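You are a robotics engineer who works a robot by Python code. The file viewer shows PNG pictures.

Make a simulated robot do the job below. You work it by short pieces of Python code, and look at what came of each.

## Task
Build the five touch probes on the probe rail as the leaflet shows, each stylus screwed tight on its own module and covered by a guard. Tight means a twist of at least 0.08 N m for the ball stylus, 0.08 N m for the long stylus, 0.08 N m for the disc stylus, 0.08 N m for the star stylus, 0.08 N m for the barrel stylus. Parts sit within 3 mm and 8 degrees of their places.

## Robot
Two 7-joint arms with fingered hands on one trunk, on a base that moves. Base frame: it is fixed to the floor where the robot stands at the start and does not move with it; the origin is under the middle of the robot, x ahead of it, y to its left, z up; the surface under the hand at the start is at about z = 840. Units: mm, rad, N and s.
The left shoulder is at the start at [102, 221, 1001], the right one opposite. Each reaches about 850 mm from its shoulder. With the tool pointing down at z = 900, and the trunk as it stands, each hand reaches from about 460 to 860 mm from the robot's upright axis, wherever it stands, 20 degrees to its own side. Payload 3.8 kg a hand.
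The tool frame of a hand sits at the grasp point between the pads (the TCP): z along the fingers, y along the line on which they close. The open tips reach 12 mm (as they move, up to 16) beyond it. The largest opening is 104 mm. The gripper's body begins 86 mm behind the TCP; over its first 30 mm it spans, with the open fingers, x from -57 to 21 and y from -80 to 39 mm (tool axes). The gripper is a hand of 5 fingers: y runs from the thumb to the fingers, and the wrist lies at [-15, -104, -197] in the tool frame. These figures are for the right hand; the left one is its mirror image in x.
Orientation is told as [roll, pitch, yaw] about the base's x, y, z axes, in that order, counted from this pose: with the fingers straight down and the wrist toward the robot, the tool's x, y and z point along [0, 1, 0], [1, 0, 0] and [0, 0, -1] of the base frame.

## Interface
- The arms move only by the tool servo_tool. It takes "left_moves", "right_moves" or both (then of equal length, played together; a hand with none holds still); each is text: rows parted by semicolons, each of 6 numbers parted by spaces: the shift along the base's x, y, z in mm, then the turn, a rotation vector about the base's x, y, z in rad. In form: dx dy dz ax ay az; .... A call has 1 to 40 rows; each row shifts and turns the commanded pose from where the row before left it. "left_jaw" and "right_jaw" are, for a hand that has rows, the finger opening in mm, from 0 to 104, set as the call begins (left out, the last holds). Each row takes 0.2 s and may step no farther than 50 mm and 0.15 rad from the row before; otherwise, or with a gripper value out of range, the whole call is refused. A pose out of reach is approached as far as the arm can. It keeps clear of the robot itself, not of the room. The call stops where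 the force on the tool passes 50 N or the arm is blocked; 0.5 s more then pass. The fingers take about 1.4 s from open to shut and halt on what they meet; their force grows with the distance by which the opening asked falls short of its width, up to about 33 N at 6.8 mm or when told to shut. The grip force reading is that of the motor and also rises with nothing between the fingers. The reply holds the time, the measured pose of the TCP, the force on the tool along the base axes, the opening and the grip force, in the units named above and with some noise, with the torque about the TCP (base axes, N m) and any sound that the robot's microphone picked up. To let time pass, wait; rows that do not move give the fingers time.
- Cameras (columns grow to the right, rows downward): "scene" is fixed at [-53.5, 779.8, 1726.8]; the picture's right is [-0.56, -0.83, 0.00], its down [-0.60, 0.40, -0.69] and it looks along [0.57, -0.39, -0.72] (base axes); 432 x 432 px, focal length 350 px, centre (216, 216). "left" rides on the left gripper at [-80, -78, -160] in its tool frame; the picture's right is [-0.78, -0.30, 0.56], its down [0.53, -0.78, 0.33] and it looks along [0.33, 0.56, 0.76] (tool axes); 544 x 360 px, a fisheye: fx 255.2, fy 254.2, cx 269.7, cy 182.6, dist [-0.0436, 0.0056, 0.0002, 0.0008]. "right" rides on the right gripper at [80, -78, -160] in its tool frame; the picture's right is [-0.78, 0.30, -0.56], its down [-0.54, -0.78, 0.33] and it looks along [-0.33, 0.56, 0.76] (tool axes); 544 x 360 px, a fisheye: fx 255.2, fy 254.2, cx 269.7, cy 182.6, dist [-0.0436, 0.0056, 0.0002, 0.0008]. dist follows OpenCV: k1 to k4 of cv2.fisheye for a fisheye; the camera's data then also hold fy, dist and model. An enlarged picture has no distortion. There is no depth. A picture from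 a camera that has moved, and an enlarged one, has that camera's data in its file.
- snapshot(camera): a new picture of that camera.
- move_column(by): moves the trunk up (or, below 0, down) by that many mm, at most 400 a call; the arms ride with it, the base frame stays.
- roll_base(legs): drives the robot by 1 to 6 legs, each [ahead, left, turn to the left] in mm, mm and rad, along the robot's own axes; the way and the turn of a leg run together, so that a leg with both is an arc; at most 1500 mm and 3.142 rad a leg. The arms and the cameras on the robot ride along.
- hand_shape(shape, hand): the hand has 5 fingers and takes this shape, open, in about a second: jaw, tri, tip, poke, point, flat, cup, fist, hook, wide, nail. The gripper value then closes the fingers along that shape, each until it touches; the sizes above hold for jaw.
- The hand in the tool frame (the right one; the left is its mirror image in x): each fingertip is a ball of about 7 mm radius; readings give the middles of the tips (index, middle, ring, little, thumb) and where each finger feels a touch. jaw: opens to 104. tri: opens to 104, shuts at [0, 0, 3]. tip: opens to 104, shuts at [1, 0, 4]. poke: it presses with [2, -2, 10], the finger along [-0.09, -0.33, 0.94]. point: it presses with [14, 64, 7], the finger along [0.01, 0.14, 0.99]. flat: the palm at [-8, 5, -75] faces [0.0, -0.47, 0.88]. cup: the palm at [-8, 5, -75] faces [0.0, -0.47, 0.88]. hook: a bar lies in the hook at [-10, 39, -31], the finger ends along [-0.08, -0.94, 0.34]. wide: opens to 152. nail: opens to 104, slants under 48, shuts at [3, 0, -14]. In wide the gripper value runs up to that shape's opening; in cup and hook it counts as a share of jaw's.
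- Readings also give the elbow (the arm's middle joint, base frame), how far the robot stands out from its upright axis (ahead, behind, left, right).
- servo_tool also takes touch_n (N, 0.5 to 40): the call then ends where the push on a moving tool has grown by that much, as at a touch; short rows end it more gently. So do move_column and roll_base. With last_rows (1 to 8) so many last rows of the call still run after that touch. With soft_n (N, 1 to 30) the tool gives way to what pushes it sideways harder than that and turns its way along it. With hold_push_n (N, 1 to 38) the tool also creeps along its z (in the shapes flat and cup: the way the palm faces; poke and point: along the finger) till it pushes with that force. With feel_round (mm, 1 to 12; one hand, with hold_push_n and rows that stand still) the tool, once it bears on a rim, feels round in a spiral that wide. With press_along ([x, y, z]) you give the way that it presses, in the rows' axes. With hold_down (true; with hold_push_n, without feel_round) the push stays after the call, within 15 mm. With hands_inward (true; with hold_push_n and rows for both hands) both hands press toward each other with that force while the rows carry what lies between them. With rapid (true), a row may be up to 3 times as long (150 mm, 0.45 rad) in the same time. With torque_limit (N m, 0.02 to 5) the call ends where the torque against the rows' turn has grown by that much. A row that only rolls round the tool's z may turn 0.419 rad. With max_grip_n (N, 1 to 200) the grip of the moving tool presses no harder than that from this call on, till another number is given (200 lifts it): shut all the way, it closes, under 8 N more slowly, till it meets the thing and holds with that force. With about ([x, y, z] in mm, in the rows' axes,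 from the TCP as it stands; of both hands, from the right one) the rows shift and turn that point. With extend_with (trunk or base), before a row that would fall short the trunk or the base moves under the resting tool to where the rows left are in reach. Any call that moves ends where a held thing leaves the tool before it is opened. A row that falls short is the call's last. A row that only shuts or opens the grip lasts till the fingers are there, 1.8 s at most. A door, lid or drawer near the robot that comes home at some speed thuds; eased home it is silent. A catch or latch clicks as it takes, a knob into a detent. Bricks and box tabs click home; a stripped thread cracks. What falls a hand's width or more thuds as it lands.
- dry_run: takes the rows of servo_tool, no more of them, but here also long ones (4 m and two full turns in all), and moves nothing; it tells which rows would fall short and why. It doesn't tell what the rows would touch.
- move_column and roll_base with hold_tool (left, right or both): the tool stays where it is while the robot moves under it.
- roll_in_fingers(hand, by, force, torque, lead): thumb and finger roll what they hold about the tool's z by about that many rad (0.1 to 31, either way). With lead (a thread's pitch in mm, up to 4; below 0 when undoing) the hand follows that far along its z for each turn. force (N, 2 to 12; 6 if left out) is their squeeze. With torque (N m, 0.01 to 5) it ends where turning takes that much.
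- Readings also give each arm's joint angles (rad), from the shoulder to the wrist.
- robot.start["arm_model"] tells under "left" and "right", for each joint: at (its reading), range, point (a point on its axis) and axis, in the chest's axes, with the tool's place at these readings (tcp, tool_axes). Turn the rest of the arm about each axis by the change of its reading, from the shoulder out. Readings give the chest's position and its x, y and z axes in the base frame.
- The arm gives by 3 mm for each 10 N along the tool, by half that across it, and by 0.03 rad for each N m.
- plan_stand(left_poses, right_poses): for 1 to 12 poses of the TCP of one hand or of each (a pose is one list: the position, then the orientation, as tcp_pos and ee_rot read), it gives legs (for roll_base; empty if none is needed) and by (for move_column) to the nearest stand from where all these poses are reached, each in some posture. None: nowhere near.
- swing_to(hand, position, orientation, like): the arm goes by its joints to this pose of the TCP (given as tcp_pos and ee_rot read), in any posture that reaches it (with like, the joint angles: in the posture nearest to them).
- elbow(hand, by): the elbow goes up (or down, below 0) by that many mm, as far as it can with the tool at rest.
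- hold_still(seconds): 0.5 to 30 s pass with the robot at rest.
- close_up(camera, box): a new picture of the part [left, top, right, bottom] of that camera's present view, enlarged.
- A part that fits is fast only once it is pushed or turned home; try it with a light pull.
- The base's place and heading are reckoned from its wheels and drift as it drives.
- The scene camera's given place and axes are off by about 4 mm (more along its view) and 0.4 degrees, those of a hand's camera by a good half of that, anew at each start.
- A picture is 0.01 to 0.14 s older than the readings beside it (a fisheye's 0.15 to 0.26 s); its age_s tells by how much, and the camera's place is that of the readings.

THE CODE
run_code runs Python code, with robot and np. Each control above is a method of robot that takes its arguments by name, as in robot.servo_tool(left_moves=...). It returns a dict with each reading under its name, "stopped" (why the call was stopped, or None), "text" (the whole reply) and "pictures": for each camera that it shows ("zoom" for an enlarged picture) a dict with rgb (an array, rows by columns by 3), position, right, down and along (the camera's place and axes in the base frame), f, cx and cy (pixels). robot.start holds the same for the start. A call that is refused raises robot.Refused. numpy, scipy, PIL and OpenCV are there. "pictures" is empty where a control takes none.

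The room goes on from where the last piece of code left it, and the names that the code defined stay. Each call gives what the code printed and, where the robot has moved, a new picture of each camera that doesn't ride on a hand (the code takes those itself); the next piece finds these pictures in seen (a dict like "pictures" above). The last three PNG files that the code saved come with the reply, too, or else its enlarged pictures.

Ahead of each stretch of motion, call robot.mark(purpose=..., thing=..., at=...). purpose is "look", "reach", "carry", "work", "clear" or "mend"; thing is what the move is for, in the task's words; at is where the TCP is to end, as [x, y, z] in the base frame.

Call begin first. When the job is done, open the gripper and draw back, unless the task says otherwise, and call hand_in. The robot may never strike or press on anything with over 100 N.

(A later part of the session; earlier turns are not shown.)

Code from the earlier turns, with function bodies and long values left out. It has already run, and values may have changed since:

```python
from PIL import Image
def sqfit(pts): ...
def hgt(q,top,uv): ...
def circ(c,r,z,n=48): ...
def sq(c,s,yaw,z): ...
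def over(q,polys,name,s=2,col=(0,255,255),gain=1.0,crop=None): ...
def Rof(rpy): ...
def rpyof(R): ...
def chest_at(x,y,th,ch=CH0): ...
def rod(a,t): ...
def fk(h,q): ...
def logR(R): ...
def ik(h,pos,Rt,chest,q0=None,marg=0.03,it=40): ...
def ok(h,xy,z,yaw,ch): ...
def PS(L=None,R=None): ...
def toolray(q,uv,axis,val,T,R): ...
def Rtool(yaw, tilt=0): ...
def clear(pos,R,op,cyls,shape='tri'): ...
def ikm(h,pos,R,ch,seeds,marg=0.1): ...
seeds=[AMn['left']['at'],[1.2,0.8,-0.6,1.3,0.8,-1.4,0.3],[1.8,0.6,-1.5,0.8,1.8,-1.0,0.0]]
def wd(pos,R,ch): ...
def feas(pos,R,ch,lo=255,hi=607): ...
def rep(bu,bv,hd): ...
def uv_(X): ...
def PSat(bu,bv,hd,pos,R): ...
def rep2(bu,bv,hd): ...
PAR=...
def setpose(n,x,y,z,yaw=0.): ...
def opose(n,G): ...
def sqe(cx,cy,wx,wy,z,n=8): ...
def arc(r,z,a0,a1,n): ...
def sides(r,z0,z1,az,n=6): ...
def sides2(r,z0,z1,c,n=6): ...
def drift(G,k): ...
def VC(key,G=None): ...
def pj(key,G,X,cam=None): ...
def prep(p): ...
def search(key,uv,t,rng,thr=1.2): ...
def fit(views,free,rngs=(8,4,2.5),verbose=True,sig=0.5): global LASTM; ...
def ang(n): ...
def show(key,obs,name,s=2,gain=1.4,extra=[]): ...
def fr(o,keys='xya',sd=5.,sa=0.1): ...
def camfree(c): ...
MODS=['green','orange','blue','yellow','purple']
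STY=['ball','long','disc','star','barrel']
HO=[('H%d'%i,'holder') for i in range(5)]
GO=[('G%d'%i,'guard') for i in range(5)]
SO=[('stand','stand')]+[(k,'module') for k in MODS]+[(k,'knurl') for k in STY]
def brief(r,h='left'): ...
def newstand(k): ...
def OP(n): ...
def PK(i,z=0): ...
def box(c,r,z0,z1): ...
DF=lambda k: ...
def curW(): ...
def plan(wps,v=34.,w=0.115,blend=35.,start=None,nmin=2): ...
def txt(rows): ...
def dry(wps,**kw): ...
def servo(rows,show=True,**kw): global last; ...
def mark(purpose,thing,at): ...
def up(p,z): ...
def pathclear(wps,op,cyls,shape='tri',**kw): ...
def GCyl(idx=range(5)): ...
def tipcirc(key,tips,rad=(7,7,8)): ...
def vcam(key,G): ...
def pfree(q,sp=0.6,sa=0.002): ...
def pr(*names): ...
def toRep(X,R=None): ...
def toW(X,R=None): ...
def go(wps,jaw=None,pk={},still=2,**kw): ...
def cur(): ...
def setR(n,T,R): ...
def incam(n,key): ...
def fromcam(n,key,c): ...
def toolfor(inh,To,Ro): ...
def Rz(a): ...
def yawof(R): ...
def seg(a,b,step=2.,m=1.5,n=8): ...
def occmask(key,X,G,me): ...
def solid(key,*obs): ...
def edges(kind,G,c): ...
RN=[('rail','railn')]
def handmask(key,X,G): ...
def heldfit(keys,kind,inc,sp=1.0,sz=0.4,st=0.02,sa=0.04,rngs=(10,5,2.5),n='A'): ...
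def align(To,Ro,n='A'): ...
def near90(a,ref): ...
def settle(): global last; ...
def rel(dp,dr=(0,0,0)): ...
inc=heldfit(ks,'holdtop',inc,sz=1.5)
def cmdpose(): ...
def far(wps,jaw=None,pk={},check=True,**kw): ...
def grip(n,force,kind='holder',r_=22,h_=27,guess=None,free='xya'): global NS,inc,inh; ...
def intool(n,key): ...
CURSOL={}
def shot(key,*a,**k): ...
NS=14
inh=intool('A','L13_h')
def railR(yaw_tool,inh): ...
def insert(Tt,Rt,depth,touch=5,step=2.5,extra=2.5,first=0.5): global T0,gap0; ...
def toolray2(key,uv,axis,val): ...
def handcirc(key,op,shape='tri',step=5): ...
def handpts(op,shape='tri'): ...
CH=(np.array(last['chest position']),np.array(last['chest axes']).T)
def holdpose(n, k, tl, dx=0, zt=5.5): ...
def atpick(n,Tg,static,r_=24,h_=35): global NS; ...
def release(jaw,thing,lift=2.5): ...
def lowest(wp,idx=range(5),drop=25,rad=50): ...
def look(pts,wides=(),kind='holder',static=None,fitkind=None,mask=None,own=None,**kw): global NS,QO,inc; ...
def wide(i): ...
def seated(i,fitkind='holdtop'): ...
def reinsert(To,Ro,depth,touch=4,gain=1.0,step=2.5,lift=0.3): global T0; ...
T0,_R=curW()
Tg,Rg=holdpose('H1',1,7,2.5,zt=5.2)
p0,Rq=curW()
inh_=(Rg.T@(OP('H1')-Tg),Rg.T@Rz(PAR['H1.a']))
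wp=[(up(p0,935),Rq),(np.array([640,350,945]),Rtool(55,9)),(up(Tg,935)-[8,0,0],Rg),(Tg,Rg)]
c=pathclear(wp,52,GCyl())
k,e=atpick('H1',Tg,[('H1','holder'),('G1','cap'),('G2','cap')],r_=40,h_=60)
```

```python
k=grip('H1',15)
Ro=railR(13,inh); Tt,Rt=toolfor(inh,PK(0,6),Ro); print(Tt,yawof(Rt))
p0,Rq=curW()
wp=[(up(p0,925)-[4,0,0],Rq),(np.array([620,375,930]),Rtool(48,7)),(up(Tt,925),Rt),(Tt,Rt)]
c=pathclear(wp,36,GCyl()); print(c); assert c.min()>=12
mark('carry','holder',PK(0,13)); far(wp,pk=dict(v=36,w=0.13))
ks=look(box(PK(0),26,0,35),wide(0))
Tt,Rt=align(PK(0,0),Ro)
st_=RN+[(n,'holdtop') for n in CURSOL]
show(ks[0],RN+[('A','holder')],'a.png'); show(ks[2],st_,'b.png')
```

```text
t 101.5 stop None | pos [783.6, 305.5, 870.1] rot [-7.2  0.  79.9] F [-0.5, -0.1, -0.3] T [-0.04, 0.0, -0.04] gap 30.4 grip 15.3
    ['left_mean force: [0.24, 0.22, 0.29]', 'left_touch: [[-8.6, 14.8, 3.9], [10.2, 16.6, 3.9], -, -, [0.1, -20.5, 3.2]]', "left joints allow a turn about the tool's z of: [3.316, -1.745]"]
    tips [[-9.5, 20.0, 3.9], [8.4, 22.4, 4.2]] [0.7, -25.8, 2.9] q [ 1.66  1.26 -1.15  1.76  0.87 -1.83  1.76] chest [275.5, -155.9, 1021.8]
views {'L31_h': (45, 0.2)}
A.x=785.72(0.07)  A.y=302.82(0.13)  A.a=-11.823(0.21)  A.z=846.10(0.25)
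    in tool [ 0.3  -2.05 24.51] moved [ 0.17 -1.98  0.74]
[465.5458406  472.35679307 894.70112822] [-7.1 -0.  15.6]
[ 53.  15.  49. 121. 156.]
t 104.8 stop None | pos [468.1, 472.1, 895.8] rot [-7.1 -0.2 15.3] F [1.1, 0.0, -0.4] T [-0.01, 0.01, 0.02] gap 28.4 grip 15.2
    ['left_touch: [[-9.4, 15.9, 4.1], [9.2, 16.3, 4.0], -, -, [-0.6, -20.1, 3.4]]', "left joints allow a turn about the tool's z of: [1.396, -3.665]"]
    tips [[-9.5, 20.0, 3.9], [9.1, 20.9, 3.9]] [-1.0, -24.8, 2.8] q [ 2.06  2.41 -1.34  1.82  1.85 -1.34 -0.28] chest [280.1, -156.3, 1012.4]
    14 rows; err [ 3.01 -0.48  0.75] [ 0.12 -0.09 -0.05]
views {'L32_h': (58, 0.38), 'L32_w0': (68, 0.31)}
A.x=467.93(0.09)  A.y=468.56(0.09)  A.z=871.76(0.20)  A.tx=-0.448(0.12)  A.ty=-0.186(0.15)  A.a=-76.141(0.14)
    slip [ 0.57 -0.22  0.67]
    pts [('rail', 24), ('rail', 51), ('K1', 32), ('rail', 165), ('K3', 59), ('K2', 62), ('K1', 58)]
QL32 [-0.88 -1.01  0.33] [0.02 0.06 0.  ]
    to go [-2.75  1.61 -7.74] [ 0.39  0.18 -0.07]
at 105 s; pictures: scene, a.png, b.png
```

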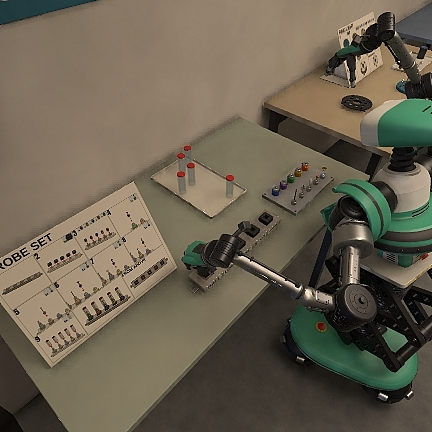

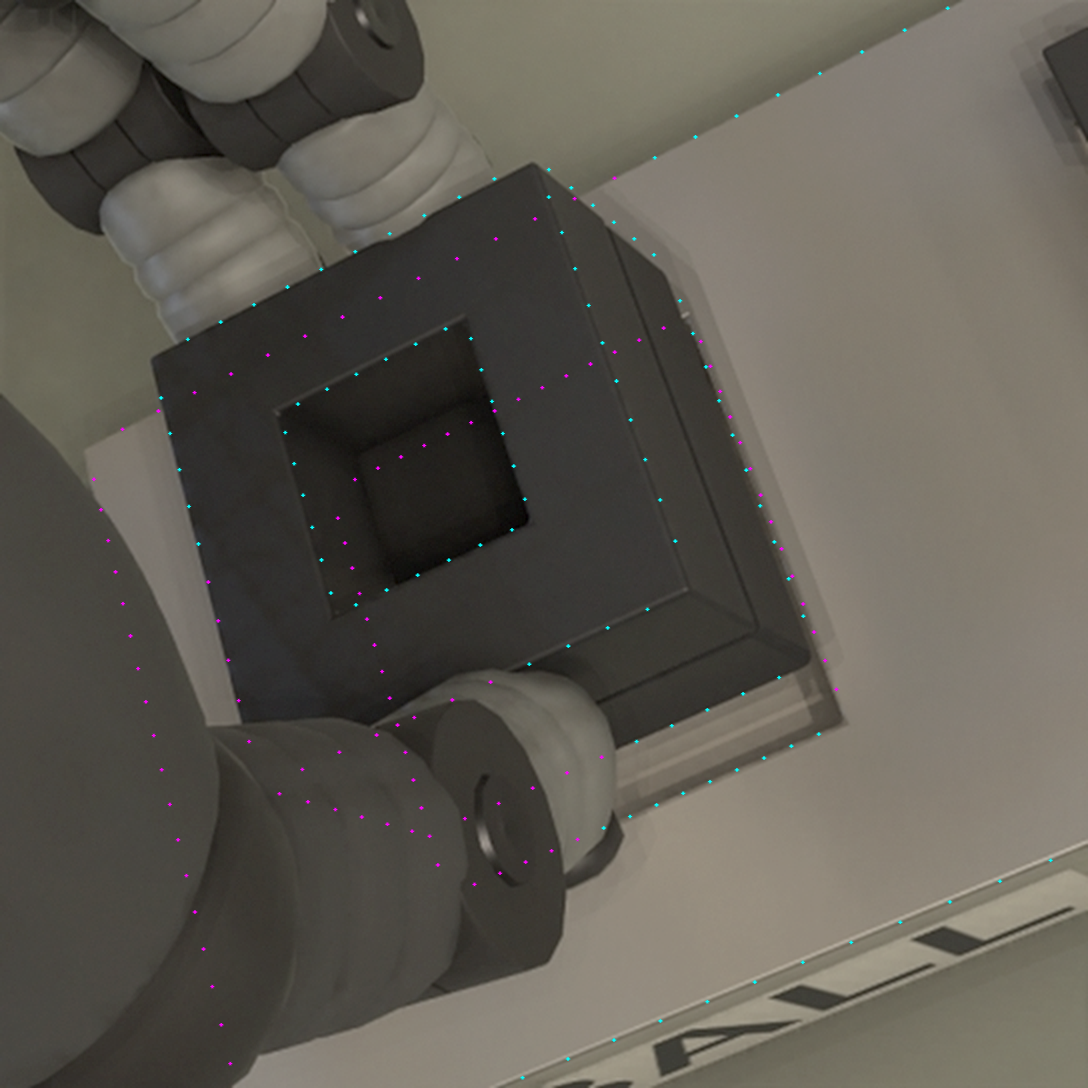

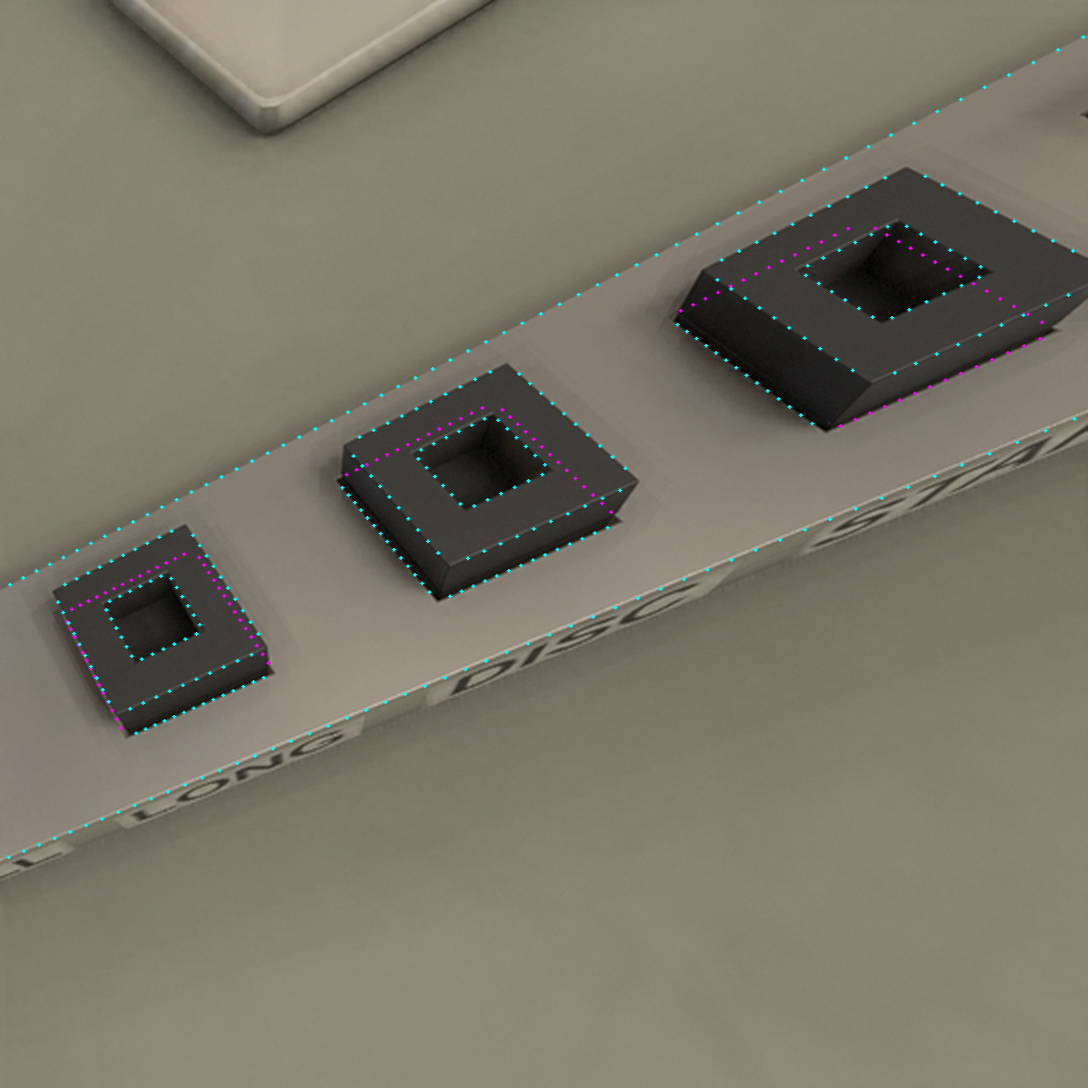

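```python
mark('work','holder',PK(0,13))
T0,R_=curW(); dd=Tt-T0
servo([rel([dd[0],dd[1],(dd[2]+2.5)/2],logR(Rt@R_.T)),rel([0,0,(dd[2]+2.5)/2])],show=False); settle()
ks=look(box(PK(0),26,0,35),wide(0)); Tt,Rt=align(PK(0,0),Ro)
s=insert(Tt,Rt,11.5,first=0.2,touch=6)
if s>=7: servo(np.zeros((3,6)),hold_push_n=6,press_along=[0,0,-1])
else: settle()
ks=seated(0,'holdtop' if s>=7 else 'holder')
```

```text
views {'L33_h': (57, 0.54), 'L33_w0': (66, 0.46)}
A.x=461.94(0.10)  A.y=468.76(0.10)  A.z=867.46(0.22)  A.tx=-1.739(0.13)  A.ty=0.643(0.18)  A.a=-76.302(0.17)
    slip [-0.84 -1.18  1.17]
    pts [('rail', 16), ('rail', 41), ('K1', 31), ('rail', 164), ('K3', 64), ('K2', 62), ('K1', 60)]
QL33 [ 0.84 -1.45 -0.16] [ 0.08  0.01 -0.01]
    to go [ 1.52  1.86 -2.96] [ 1.73 -0.63  0.05]
t 109.2 stop stopped in row 9 (left hand): the force on the tool changed by as much as was asked; the commanded pose now lies on the row's line, as far along as the tool got | pos [464.4, 474.3, 877.2] rot [-5.1 -1.  15.3] F [0.6, -1.0, 2.3] T [-0.05, 0.02, -0.01] gap 28.4 grip 15.3
    ['left_touch: [[-9.3, 16.2, 3.7], [9.0, 16.2, 4.1], -, -, [-0.7, -20.0, 3.1]]', "left joints allow a turn about the tool's z of: [2.443, -3.665]", "stopped in row 9 (left hand): the force on the tool changed by as much as was asked; the commanded pose now lies on the row's line, as far along as the tool got"]
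    tips [[-10.0, 19.4, 4.0], [8.8, 20.9, 4.6]] [-1.4, -25.6, 3.2] q [ 2.09  2.44 -1.39  1.85  1.81 -1.29 -0.31] chest [279.9, -156.8, 1012.9]
    in by 10.2 of 11.5
t 110.0 stop None | pos [464.4, 474.3, 876.9] rot [-5.2 -1.1 15.4] F [2.3, -1.6, 4.2] T [0.0, 0.03, -0.01] gap 28.4 grip 14.9
    ['left_mean force: [1.65, -0.66, 3.86]', 'left_touch: [[-9.1, 15.3, 4.3], [8.5, 16.5, 4.2], -, -, [-1.0, -19.5, 2.6]]', "left joints allow a turn about the tool's z of: [2.443, -3.665]"]
    tips [[-10.0, 19.4, 4.0], [8.8, 20.9, 4.6]] [-1.4, -25.6, 3.2] q [ 2.09  2.44 -1.4   1.85  1.81 -1.29 -0.31] chest [278.8, -158.1, 1014.1]
views {'L34_h': (47, 0.48), 'L34_w0': (52, 0.25)}
A.x=463.15(0.29)  A.y=470.24(0.38)  A.z=853.54(0.47)  A.tx=-0.577(0.36)  A.ty=0.315(0.32)  A.a=-76.333(0.17)
    slip [ 0.77  0.16 -0.47]
    pts [('rail', 16), ('K1', 5), ('rail', 44), ('K1', 29), ('rail', 173), ('K3', 63), ('K2', 59), ('K1', 58)]
QL34 [ 0.26 -1.06  0.58] [ 0.1   0.03 -0.02]
    seat [-8.900e-01  1.000e-02 -1.023e+01] [-0.5  0.3]
at 110 s; pictures: scene, a.png
```

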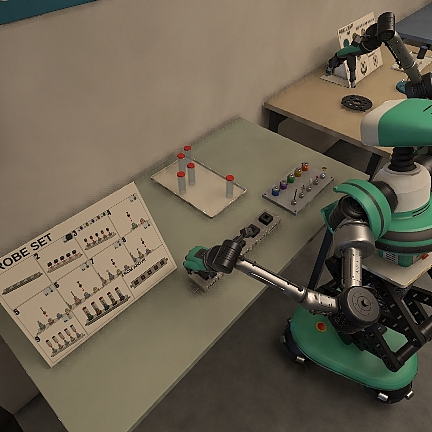

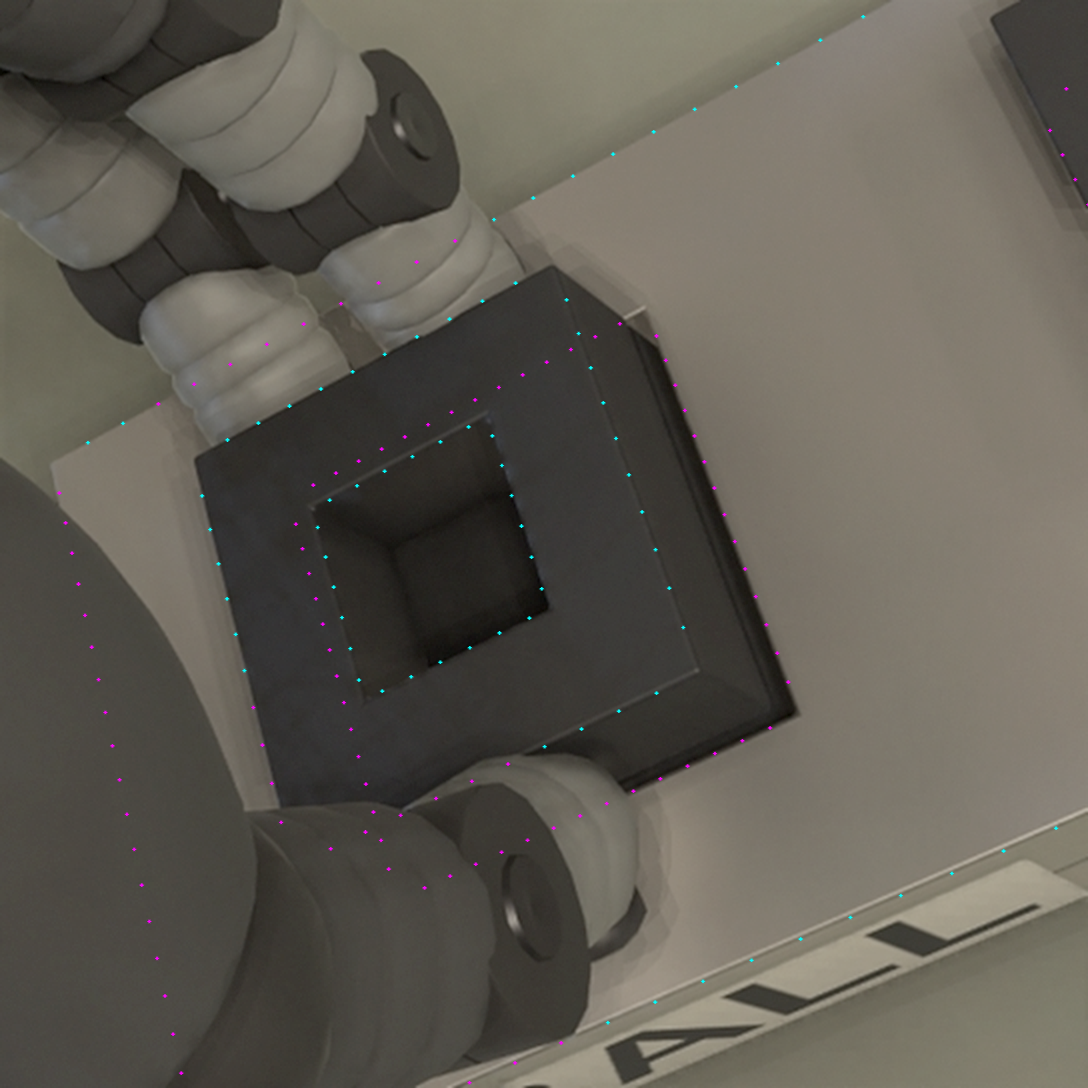

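```python
setpose('K0',*PK(0,-11.5),PAR['rail.a']); CURSOL['K0']='holder'
release(44,'holder',lift=1.5)
STH=dict(long=71,star=57,barrel=57,ball=40,disc=48); STR=dict(long=3.5,star=11,barrel=4.5,ball=4.5,disc=8.5)
def SCyl(ex=()):
    o=[(OP(k),14.5,OP(k)[2]+29.5) for k in MODS if k not in ex]
    for k in STY:
        if k not in ex: o+=[(OP(k),STR[k],OP(k)[2]+STH[k]),(OP(k),9,OP(k)[2]+17)]
    return o
for y in (-30,-15,0,13.7):
    print(y,[int(clear(up(OP(k),871),Rtool(y),44,SCyl([k]))[0].min()) for k in MODS],[int(clear(up(OP(k),868),Rtool(y),34,SCyl(MODS+STY[:i+1]) or [(OP('G0'),1,0)],'tip')[0].min()) for i,k in enumerate(STY)])
for back in (140,170,200):
    ch=(CH[0]-[back,0,0],CH[1]); s_=''
    for y in (13.7,-20):
        for X in [up(OP(k),871) for k in ('blue','orange','long','disc')]+[PK(0,30),PK(2,30),PK(4,30),PK(0,130),PK(4,130)]:
            q,n,el=ikm('left',X,Rtool(y),ch,seeds,marg=0.15); s_+='%s%d '%('' if n<0.5 else 'X',wd(X,Rtool(y),ch))
        s_+='| '
    print(back,s_)
```

```text
t 110.9 stop None | pos [465.2, 474.4, 877.9] rot [-5.2 -1.  15.4] F [0.3, -0.1, -0.4] T [-0.02, 0.0, 0.03] gap 34.3 grip 0.0
    ["left joints allow a turn about the tool's z of: [2.443, -3.665]"]
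    tips [[-10.4, 23.8, 5.9], [8.7, 24.8, 3.7]] [-0.7, -27.8, 3.2] q [ 2.09  2.44 -1.39  1.85  1.81 -1.29 -0.3 ] chest [278.5, -157.1, 1013.4]
-30 [4, 11, 4, 4, 4] [7, 4, 59, 10, 906]
-15 [14, 18, 14, 14, 14] [10, 14, 53, 18, 907]
0 [13, 13, 21, 13, 13] [1, 23, 48, 25, 905]
13.7 [10, 10, 21, 10, 10] [-4, 29, 44, 31, 903]
140 354 452 X279 396 444 345 X290 474 334 | 368 438 X290 375 502 397 327 529 366 | 
170 383 478 308 420 457 365 317 486 357 | 397 466 319 402 515 415 352 541 389 | 
200 413 505 337 445 472 386 344 500 382 | 427 495 348 429 529 435 378 554 412 |
at 111 s; pictures: scene
```

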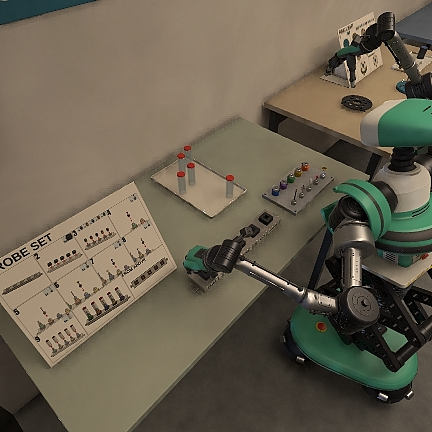

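```python
p0,Rq=curW()
mark('clear','holder',up(p0,950)); go([(up(p0,950),Rtool(12))],still=0)
mark('reach','module',up(p0,950))
last=robot.roll_base(legs=[[-190,0,0]],hold_tool='left'); brief(last); settle(); brief(last)
STAND=2; newstand(2)
for s_ in ('x','y','a'): PAR['D2.'+s_]=PAR['D1.'+s_]
NS+=1; ks=['L%d_a'%NS,'L%d_b'%NS]
shot(ks[0],'left',box(PK(0),40,0,15)+box(PK(1),40,0,15)); shot(ks[1],'left',box(PK(2),40,0,15)+box(PK(4),40,0,15))
KS=[('K%d'%i,'holdtop') for i in range(5)]
show(ks[0],RN+KS,'a.png'); show(ks[1],RN+KS,'b.png')
```

```text
t 112.2 stop None | pos [464.1, 474.5, 954.0] rot [-0.3 -0.1 12.1] F [-0.7, 0.3, 0.0] T [0.02, 0.0, 0.01] gap 43.5 grip 0.0
    ["left joints allow a turn about the tool's z of: [2.269, -3.84]"]
    tips [[-9.6, 28.8, 3.6], [9.4, 28.5, 4.0]] [0.7, -30.8, 2.9] q [ 1.99  2.35 -1.15  1.8   1.83 -1.44 -0.3 ] chest [278.6, -157.1, 1013.4]
    err [-0.36  0.73  2.15] [-0.27 -0.06  0.13]
t 116.5 stop None | pos [469.1, 471.6, 953.3] rot [-0.1 -0.3 11.9] F [-0.5, -0.2, 0.7] T [0.0, -0.01, 0.0] gap 43.5 grip 0.0
    tips [[-9.6, 28.8, 3.6], [9.4, 28.5, 4.0]] [0.7, -30.8, 2.9] q [ 1.81  1.83 -1.07  1.53  1.63 -1.34 -0.08] chest [91.1, -159.4, 1012.6]
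t 117.0 stop None | pos [468.9, 471.5, 953.4] rot [-0.1 -0.3 11.9] F [-0.6, 0.2, -0.5] T [-0.01, -0.03, 0.01] gap 43.5 grip 0.0
    ['left_mean force: [0.31, 0.37, 0.16]']
    tips [[-9.6, 28.8, 3.6], [9.4, 28.5, 4.0]] [0.7, -30.8, 2.9] q [ 1.81  1.83 -1.07  1.53  1.63 -1.33 -0.08] chest [90.9, -159.4, 1012.6]
at 117 s; pictures: scene, a.png, b.png
```

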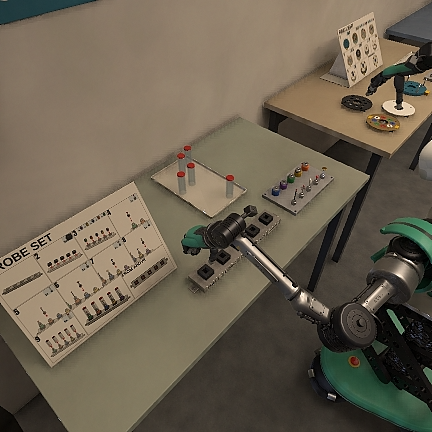

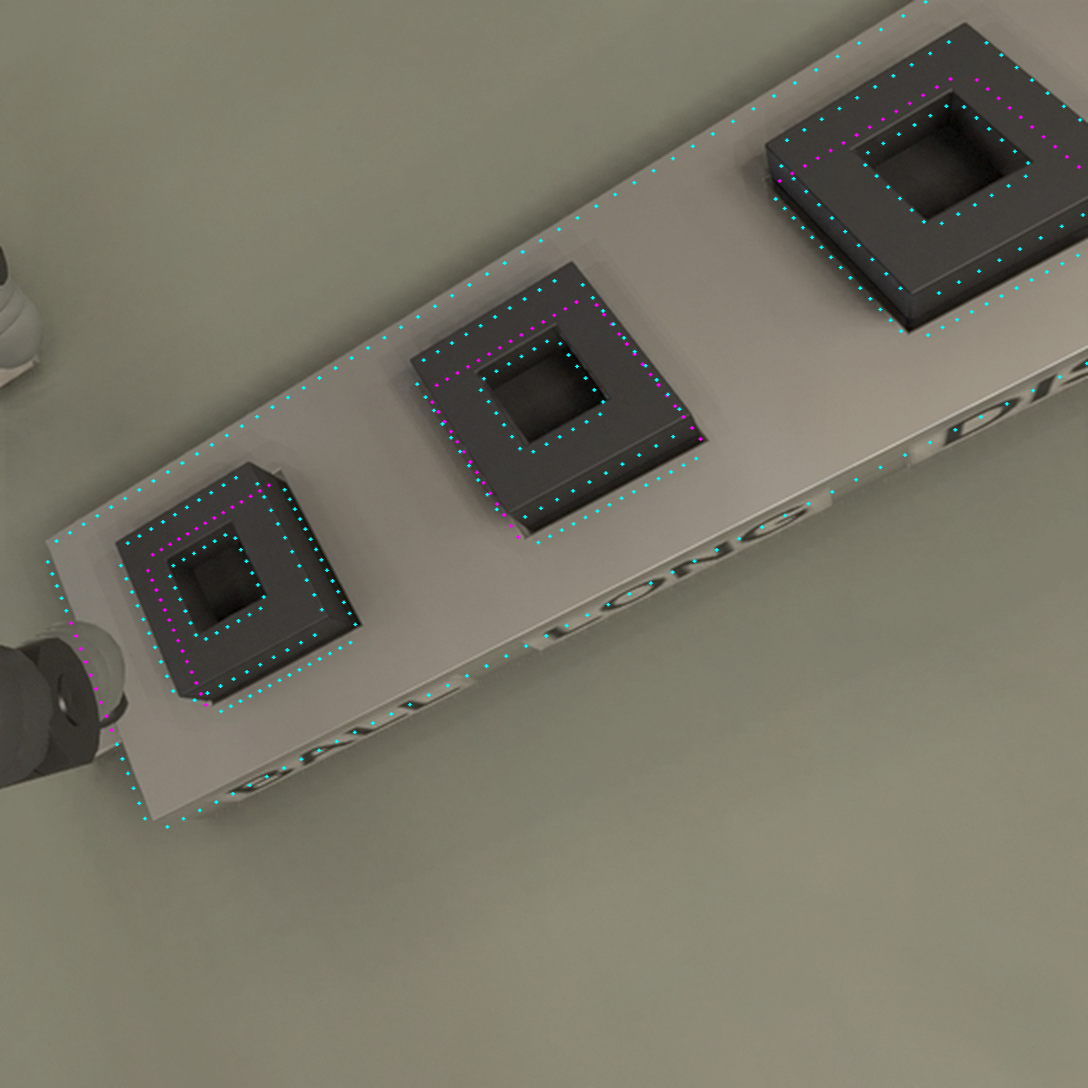

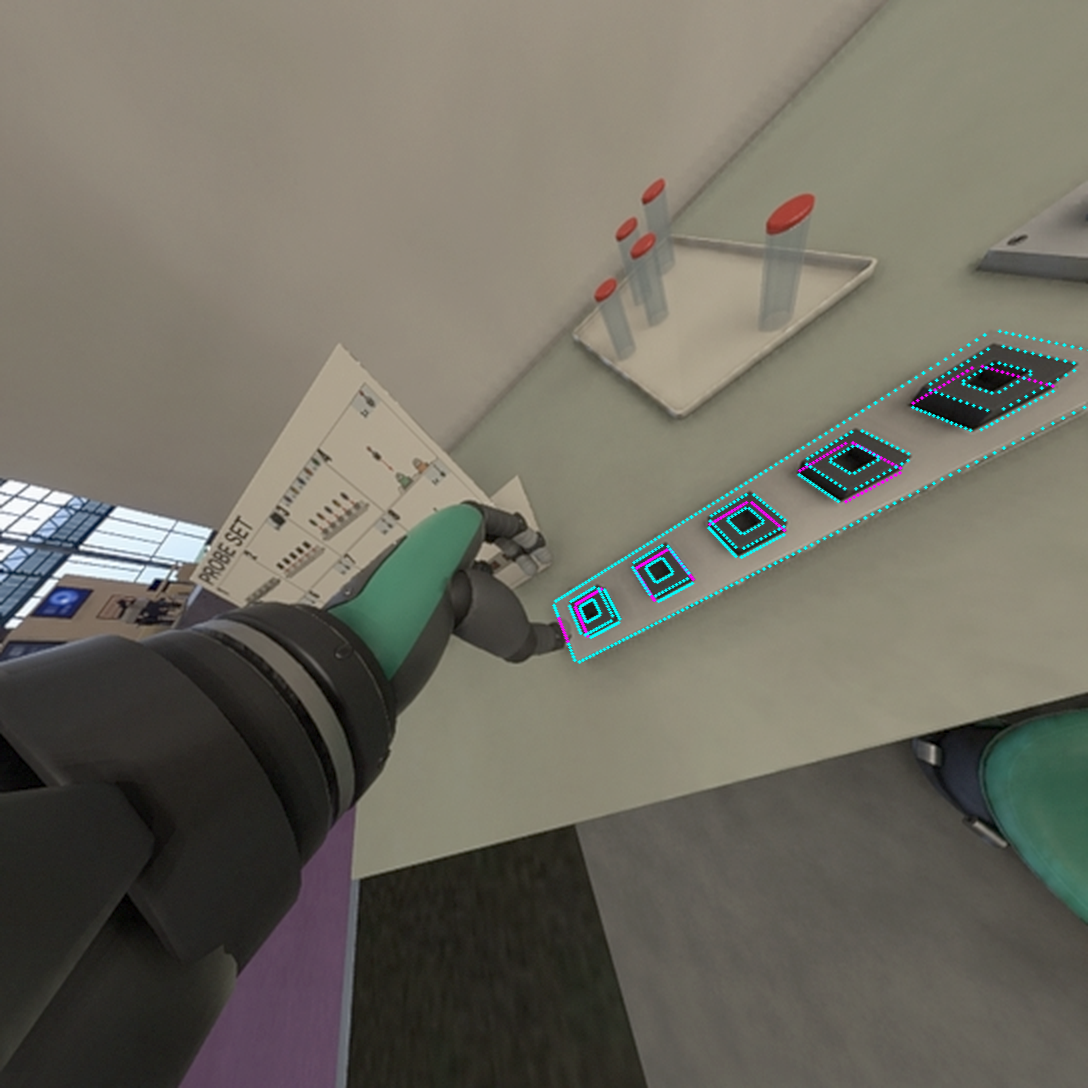

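```python
ks=['L%d_a'%NS,'L%d_b'%NS,'R%d_s'%NS,'S%d_r'%NS]
shot(ks[1],'left',box(PK(2),20,0,15)+box(PK(3),20,0,15)); shot(ks[2],'right',box(OP('blue'),20,0,30)+box(OP('barrel'),20,0,30)+box(OP('orange'),20,0,30)); shot(ks[3],'scene',box(PK(0),40,0,20)+box(PK(4),40,0,20),pad=2)
_=fit({ks[0]:RN+KS,ks[1]:RN+KS},{'D2.x':(None,5),'D2.y':(None,5)},rngs=(12,6,3))
_=fit({ks[2]:SO},pfree('QR%d'%NS,3,0.004),rngs=(12,6,3))
F={**DF(2),**pfree('QL%d'%NS,0.8,0.001),**pfree('QR%d'%NS,0.8,0.001)}
for i in range(5): c=PK(i); F.update({'K%d.x'%i:(c[0],.5),'K%d.y'%i:(c[1],.5),'K%d.a'%i:(PAR['rail.a'],.02),'K%d.z'%i:(c[2]-11.5,1.)})
Vk={ks[0]:RN+KS,ks[1]:RN+KS,ks[2]:SO,ks[3]:RN+KS,'L32_w1':RN+KS[1:],'L26_w1':RN+KS[2:],'L20_w1':RN+KS[3:]}
for q_ in ('QL32','QL26','QL20'): F.update({k:(None,v[1]) for k,v in pfree(q_,0.5,0.001).items()})
_=fit(Vk,F,rngs=(4,2.5,2),verbose=False)
pr('D2','QL%d'%NS,'QR%d'%NS)
for i in range(5): print(i,(OP('K%d'%i)-PK(i)).round(2),round(np.degrees(PAR['K%d.a'%i]-PAR['rail.a']),2))
show(ks[0],RN+KS,'a.png'); show(ks[2],SO,'b.png')
```

```text
views {'L35_a': (325, 0.33), 'L35_b': (285, 0.5)}
D2.x=-1.97(0.02)  D2.y=0.88(0.03)
views {'R35_s': (679, 0.23)}
QR35.x=1.59(0.63)  QR35.y=1.25(0.44)  QR35.z=1.41(0.53)  QR35.a=-0.107(0.04)  QR35.tx=-0.216(0.08)  QR35.ty=0.090(0.10)
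D2 [-1.52  1.15  0.02] [ 0.21 -0.    0.  ]
QL35 [-0.85  0.04  1.29] [ 0.01 -0.01 -0.02]
QR35 [ 0.82 -0.02  0.11] [-0.07 -0.03  0.  ]
0 [ -0.38   0.36 -10.84] -0.04
1 [  0.46  -0.31 -10.61] -0.0
2 [  0.51  -0.22 -10.79] -0.02
3 [ -0.49   0.38 -10.84] 0.19
4 [  0.64  -0.4  -11.01] 0.01
at 117 s; pictures: a.png, b.png
```

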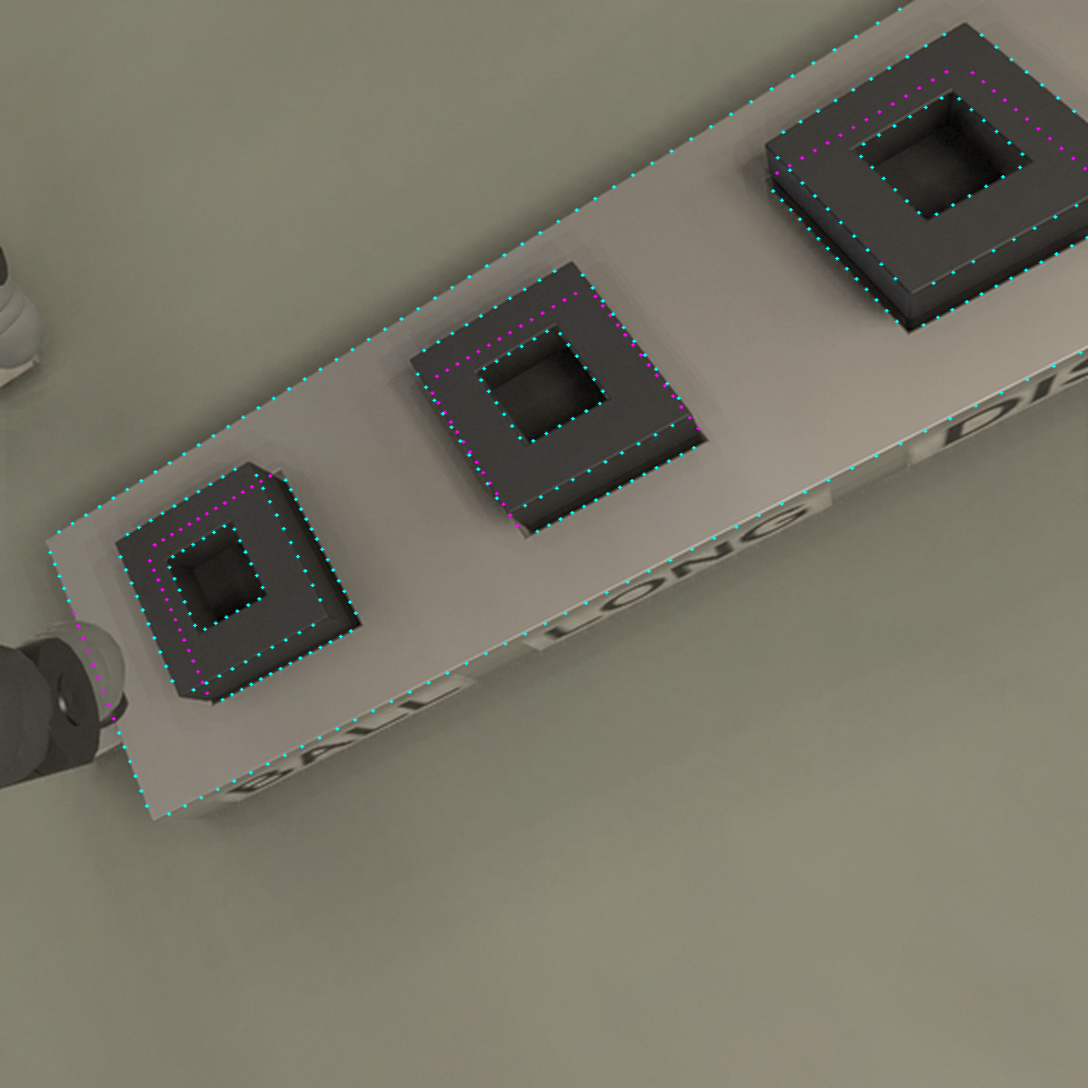

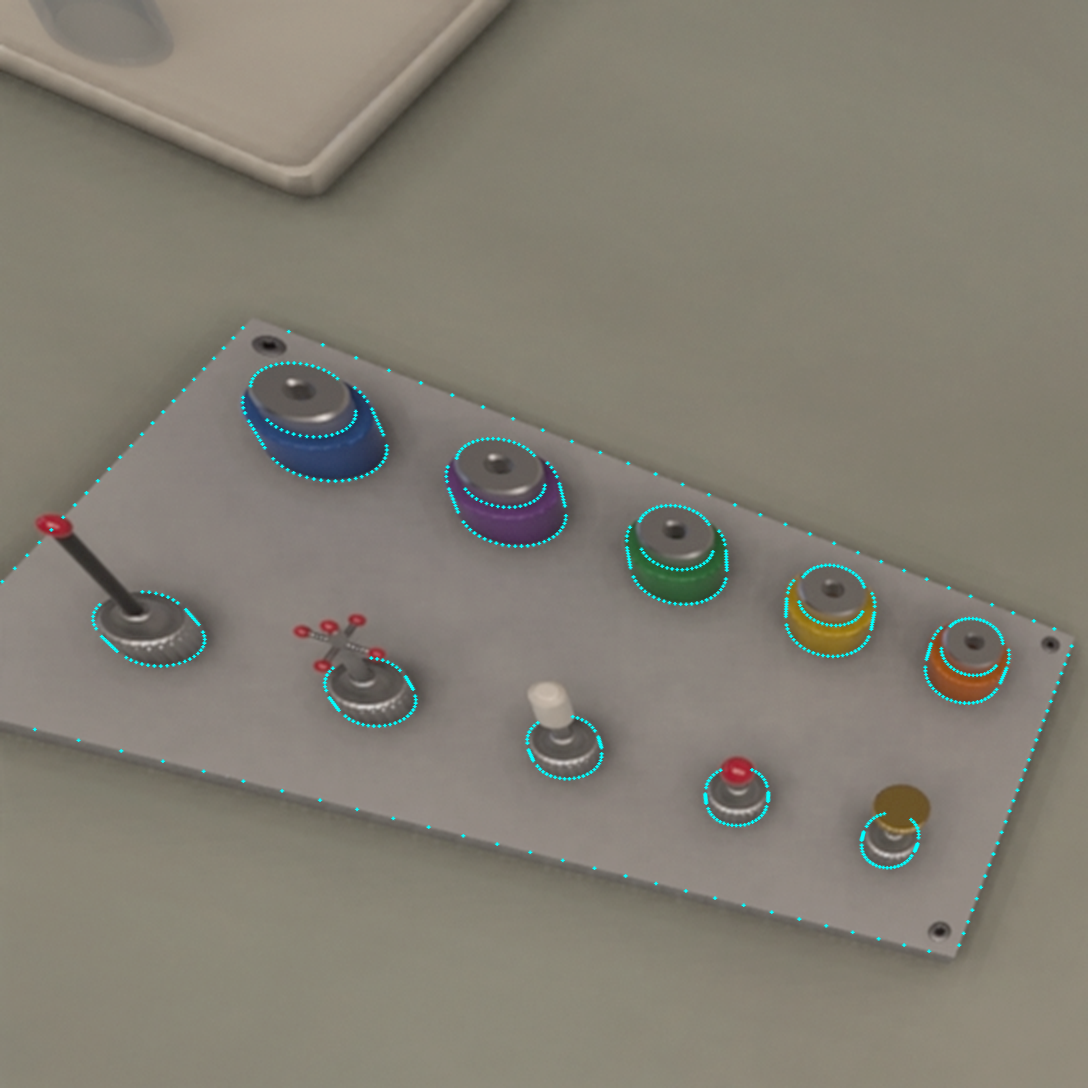

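```python
_edges1=edges
def edges(kind,G,c):
    if kind=='floor':
        E=[]
        for i in range(5):
            o=sqe(0,(2-i)*G['rail_pitch'],G['pock'],G['pock'],-G['pdepth'],14); cy=c[1]-(2-i)*G['rail_pitch']
            for j,v in enumerate([cy>-10,c[0]<10,cy<10,c[0]>-10]):
                if v: E.append(o[j][3:-3])
        return np.vstack(E)
    return _edges1(kind,G,c)
PAR['pdepth']=11.5
_=fit({'L5_w':[('rail','floor')],'L15_w':[('rail','floor')],'S1_rail':[('rail','floor')],'R_rail':[('rail','floor')]},{'pdepth':(None,2)},rngs=(3,2))
show('L15_w',[('rail','floor')],'a.png')
im=Image.open('a.png').crop((430,610,750,930)).resize((960,960),Image.LANCZOS); im.save('a.png')
show('L15_h',[],'b.png',gain=2.2); im=Image.open('b.png').crop((560,480,900,820)).resize((1020,1020),Image.LANCZOS); im.save('b.png')
```

```text
views {'L5_w': (19, 0.3), 'L15_w': (17, 0.14), 'S1_rail': (47, 0.15), 'R_rail': (35, 0.06)}
pdepth=11.40(0.10)
at 117 s; pictures: a.png, b.png
```

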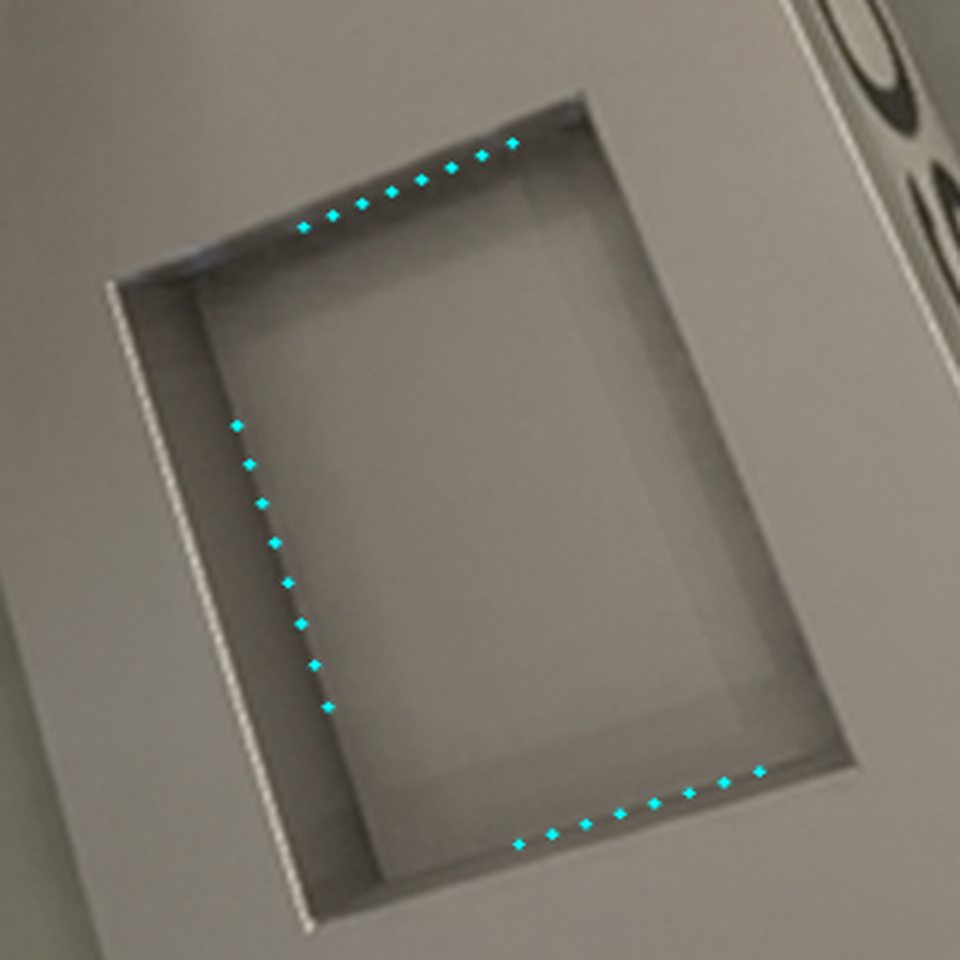

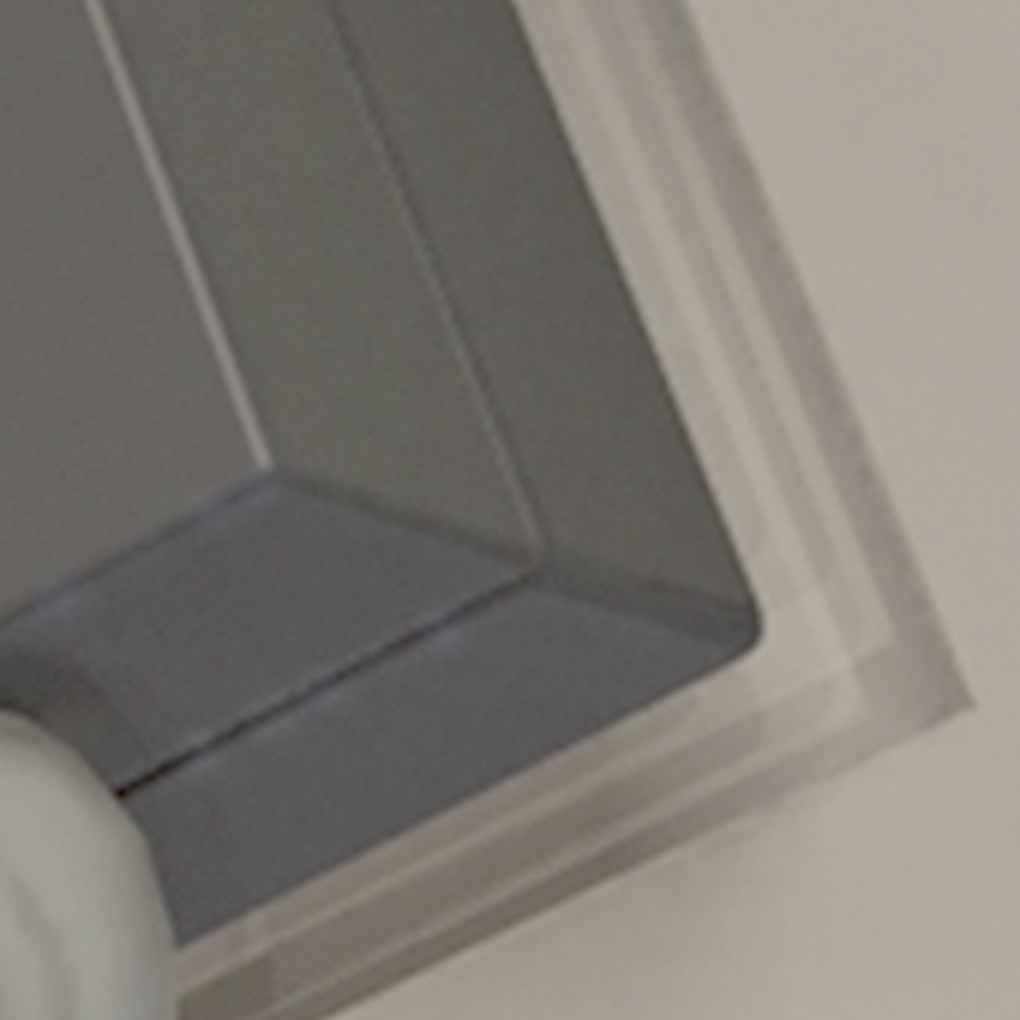

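```python
for i in range(5): PAR['K%d.z'%i]=PAR['rail.z']-10.8
GONE=[]
def occs():
    o={'G%d'%i:(*OP('G%d'%i)[:2],846,936,16.5) for i in range(5) if 'G%d'%i not in GONE}
    for k in MODS:
        if k not in GONE: o[k]=(*OP(k)[:2],OP(k)[2]+3,OP(k)[2]+29,14.5)
    for k in STY:
        if k not in GONE: o[k]=(*OP(k)[:2],OP(k)[2]+15,OP(k)[2]+STH[k],STR[k]+1)
    return o
CUROCC=occs()
def standobs(): return [('stand','stand')]+[(k,'module') for k in MODS if k not in GONE]+[(k,'knurl') for k in STY if k not in GONE]
YM=6.
def modpose(k): return up(OP(k),871.3),Rtool(YM)
Tg,Rg=modpose('green'); p0,Rq=curW()
wp=[(np.array([590,150,965]),Rtool(8)),(up(Tg,955),Rg),(Tg+[0,0,3],Rg)]
c=pathclear(wp,44,SCyl(['green'])+GCyl()); print(c); assert c.min()>=9
mark('reach','green module',Tg); far(wp,pk=dict(v=38))
k,e=atpick('green',Tg,standobs(),r_=30,h_=30); show(k,standobs(),'a.png')
```

```text
[ 70.  46.  25.  15.  50.  52.  43.  84.  88.  94.  38.  46.  22.  28.
  82. 229. 233. 299. 313.]
t 121.2 stop None | pos [651.1, -40.4, 874.5] rot [-0.5  0.1  5.8] F [0.0, 0.1, 0.6] T [-0.03, -0.02, 0.01] gap 43.5 grip 0.0
    ["left joints allow a turn about the tool's z of: [2.443, -2.094]"]
    tips [[-9.6, 28.8, 3.6], [9.4, 28.5, 4.0]] [0.7, -30.8, 2.9] q [ 1.79  0.7  -1.23  1.79  0.96 -1.57  1.1 ] chest [90.9, -159.5, 1013.0]
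    18 rows; err [ 0.57 -0.7  -0.44] [-0.26  0.06 -0.03]
views {'L36_h': (105, 0.25)}
QL36.x=1.76(0.08)  QL36.y=1.58(0.07)  QL36.z=1.01(0.16)  QL36.a=0.004(0.05)  QL36.tx=-0.001(0.05)  QL36.ty=-0.000(0.06)
    to go [-2.33 -0.89 -3.57]
at 122 s; pictures: scene, a.png
```

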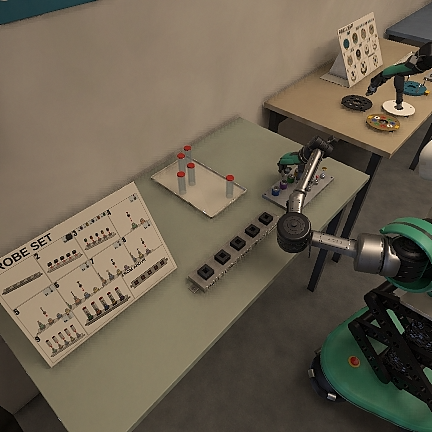

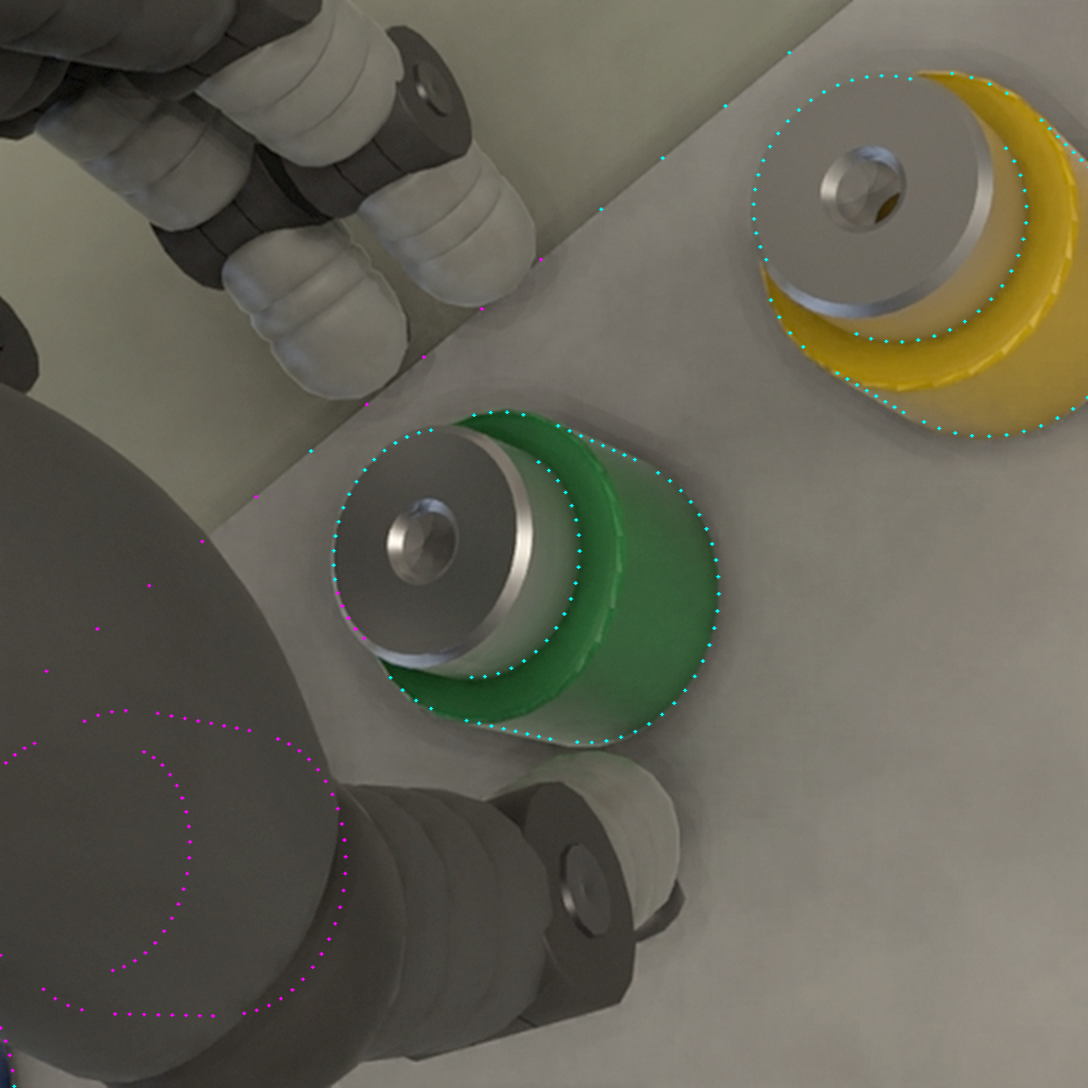

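```python
servo([rel(e-Rg[:,1]*0.8)],show=False)
k=grip('green',12,'module',r_=18,h_=30,free='xy'); show(k,[('A','module')],'a.png'); inc0=inc; inh0=inh
p0,Rq=curW(); mark('carry','green module',PK(0,33))
servo([rel([0,0,4]),rel([0,0,8]),rel([0,0,14]),rel([0,0,14]),rel([0,0,10])],touch_n=12); settle()
NS+=1; k='L%d_h'%NS; shot(k,'left',box(OP('green'),18,0,80)); fromcam('A',k,inc); show(k,[('A','module')],'b.png')
shot('R%d_h'%NS,'right',box(OP('green'),25,0,80),name='c.png')
```

```text
t 123.8 stop None | pos [648.6, -42.1, 870.3] rot [-0.5  0.1  5.8] F [0.0, 0.5, 0.4] T [-0.01, -0.02, 0.02] gap 21.1 grip 8.7
    ['left_mean force: [0.04, -0.11, 0.13]', 'left_touch: [[-7.1, 11.7, 3.6], [6.8, 12.3, 3.6], -, -, [-0.2, -15.1, 3.2]]', "left joints allow a turn about the tool's z of: [2.443, -2.094]"]
    tips [[-9.1, 16.0, 3.7], [8.7, 17.1, 4.1]] [-0.3, -20.7, 3.4] q [ 1.78  0.71 -1.23  1.81  0.95 -1.57  1.11] chest [90.8, -159.6, 1013.0]
views {'L37_h': (31, 0.15)}
A.x=647.26(0.11)  A.y=-40.19(0.12)  A.z=854.98(0.23)
    in tool [ 0.19 -0.65 15.78] moved [-3.51 -2.07  0.17]
t 126.2 stop None | pos [649.5, -41.8, 920.0] rot [-0.5  0.1  5.8] F [-0.6, -0.5, 0.0] T [0.03, 0.02, 0.02] gap 20.1 grip 12.4
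    ['left_touch: [[-5.4, 12.2, 4.3], [6.7, 11.9, 4.4], -, -, [-0.8, -15.5, 3.3]]', "left joints allow a turn about the tool's z of: [2.269, -1.92]"]
    tips [[-7.7, 16.6, 3.5], [9.4, 16.0, 4.0]] [0.3, -19.7, 2.8] q [ 1.85  0.67 -1.17  1.76  1.01 -1.65  1.06] chest [90.9, -159.6, 1013.0]
at 127 s; pictures: scene, a.png, b.png, c.png
```

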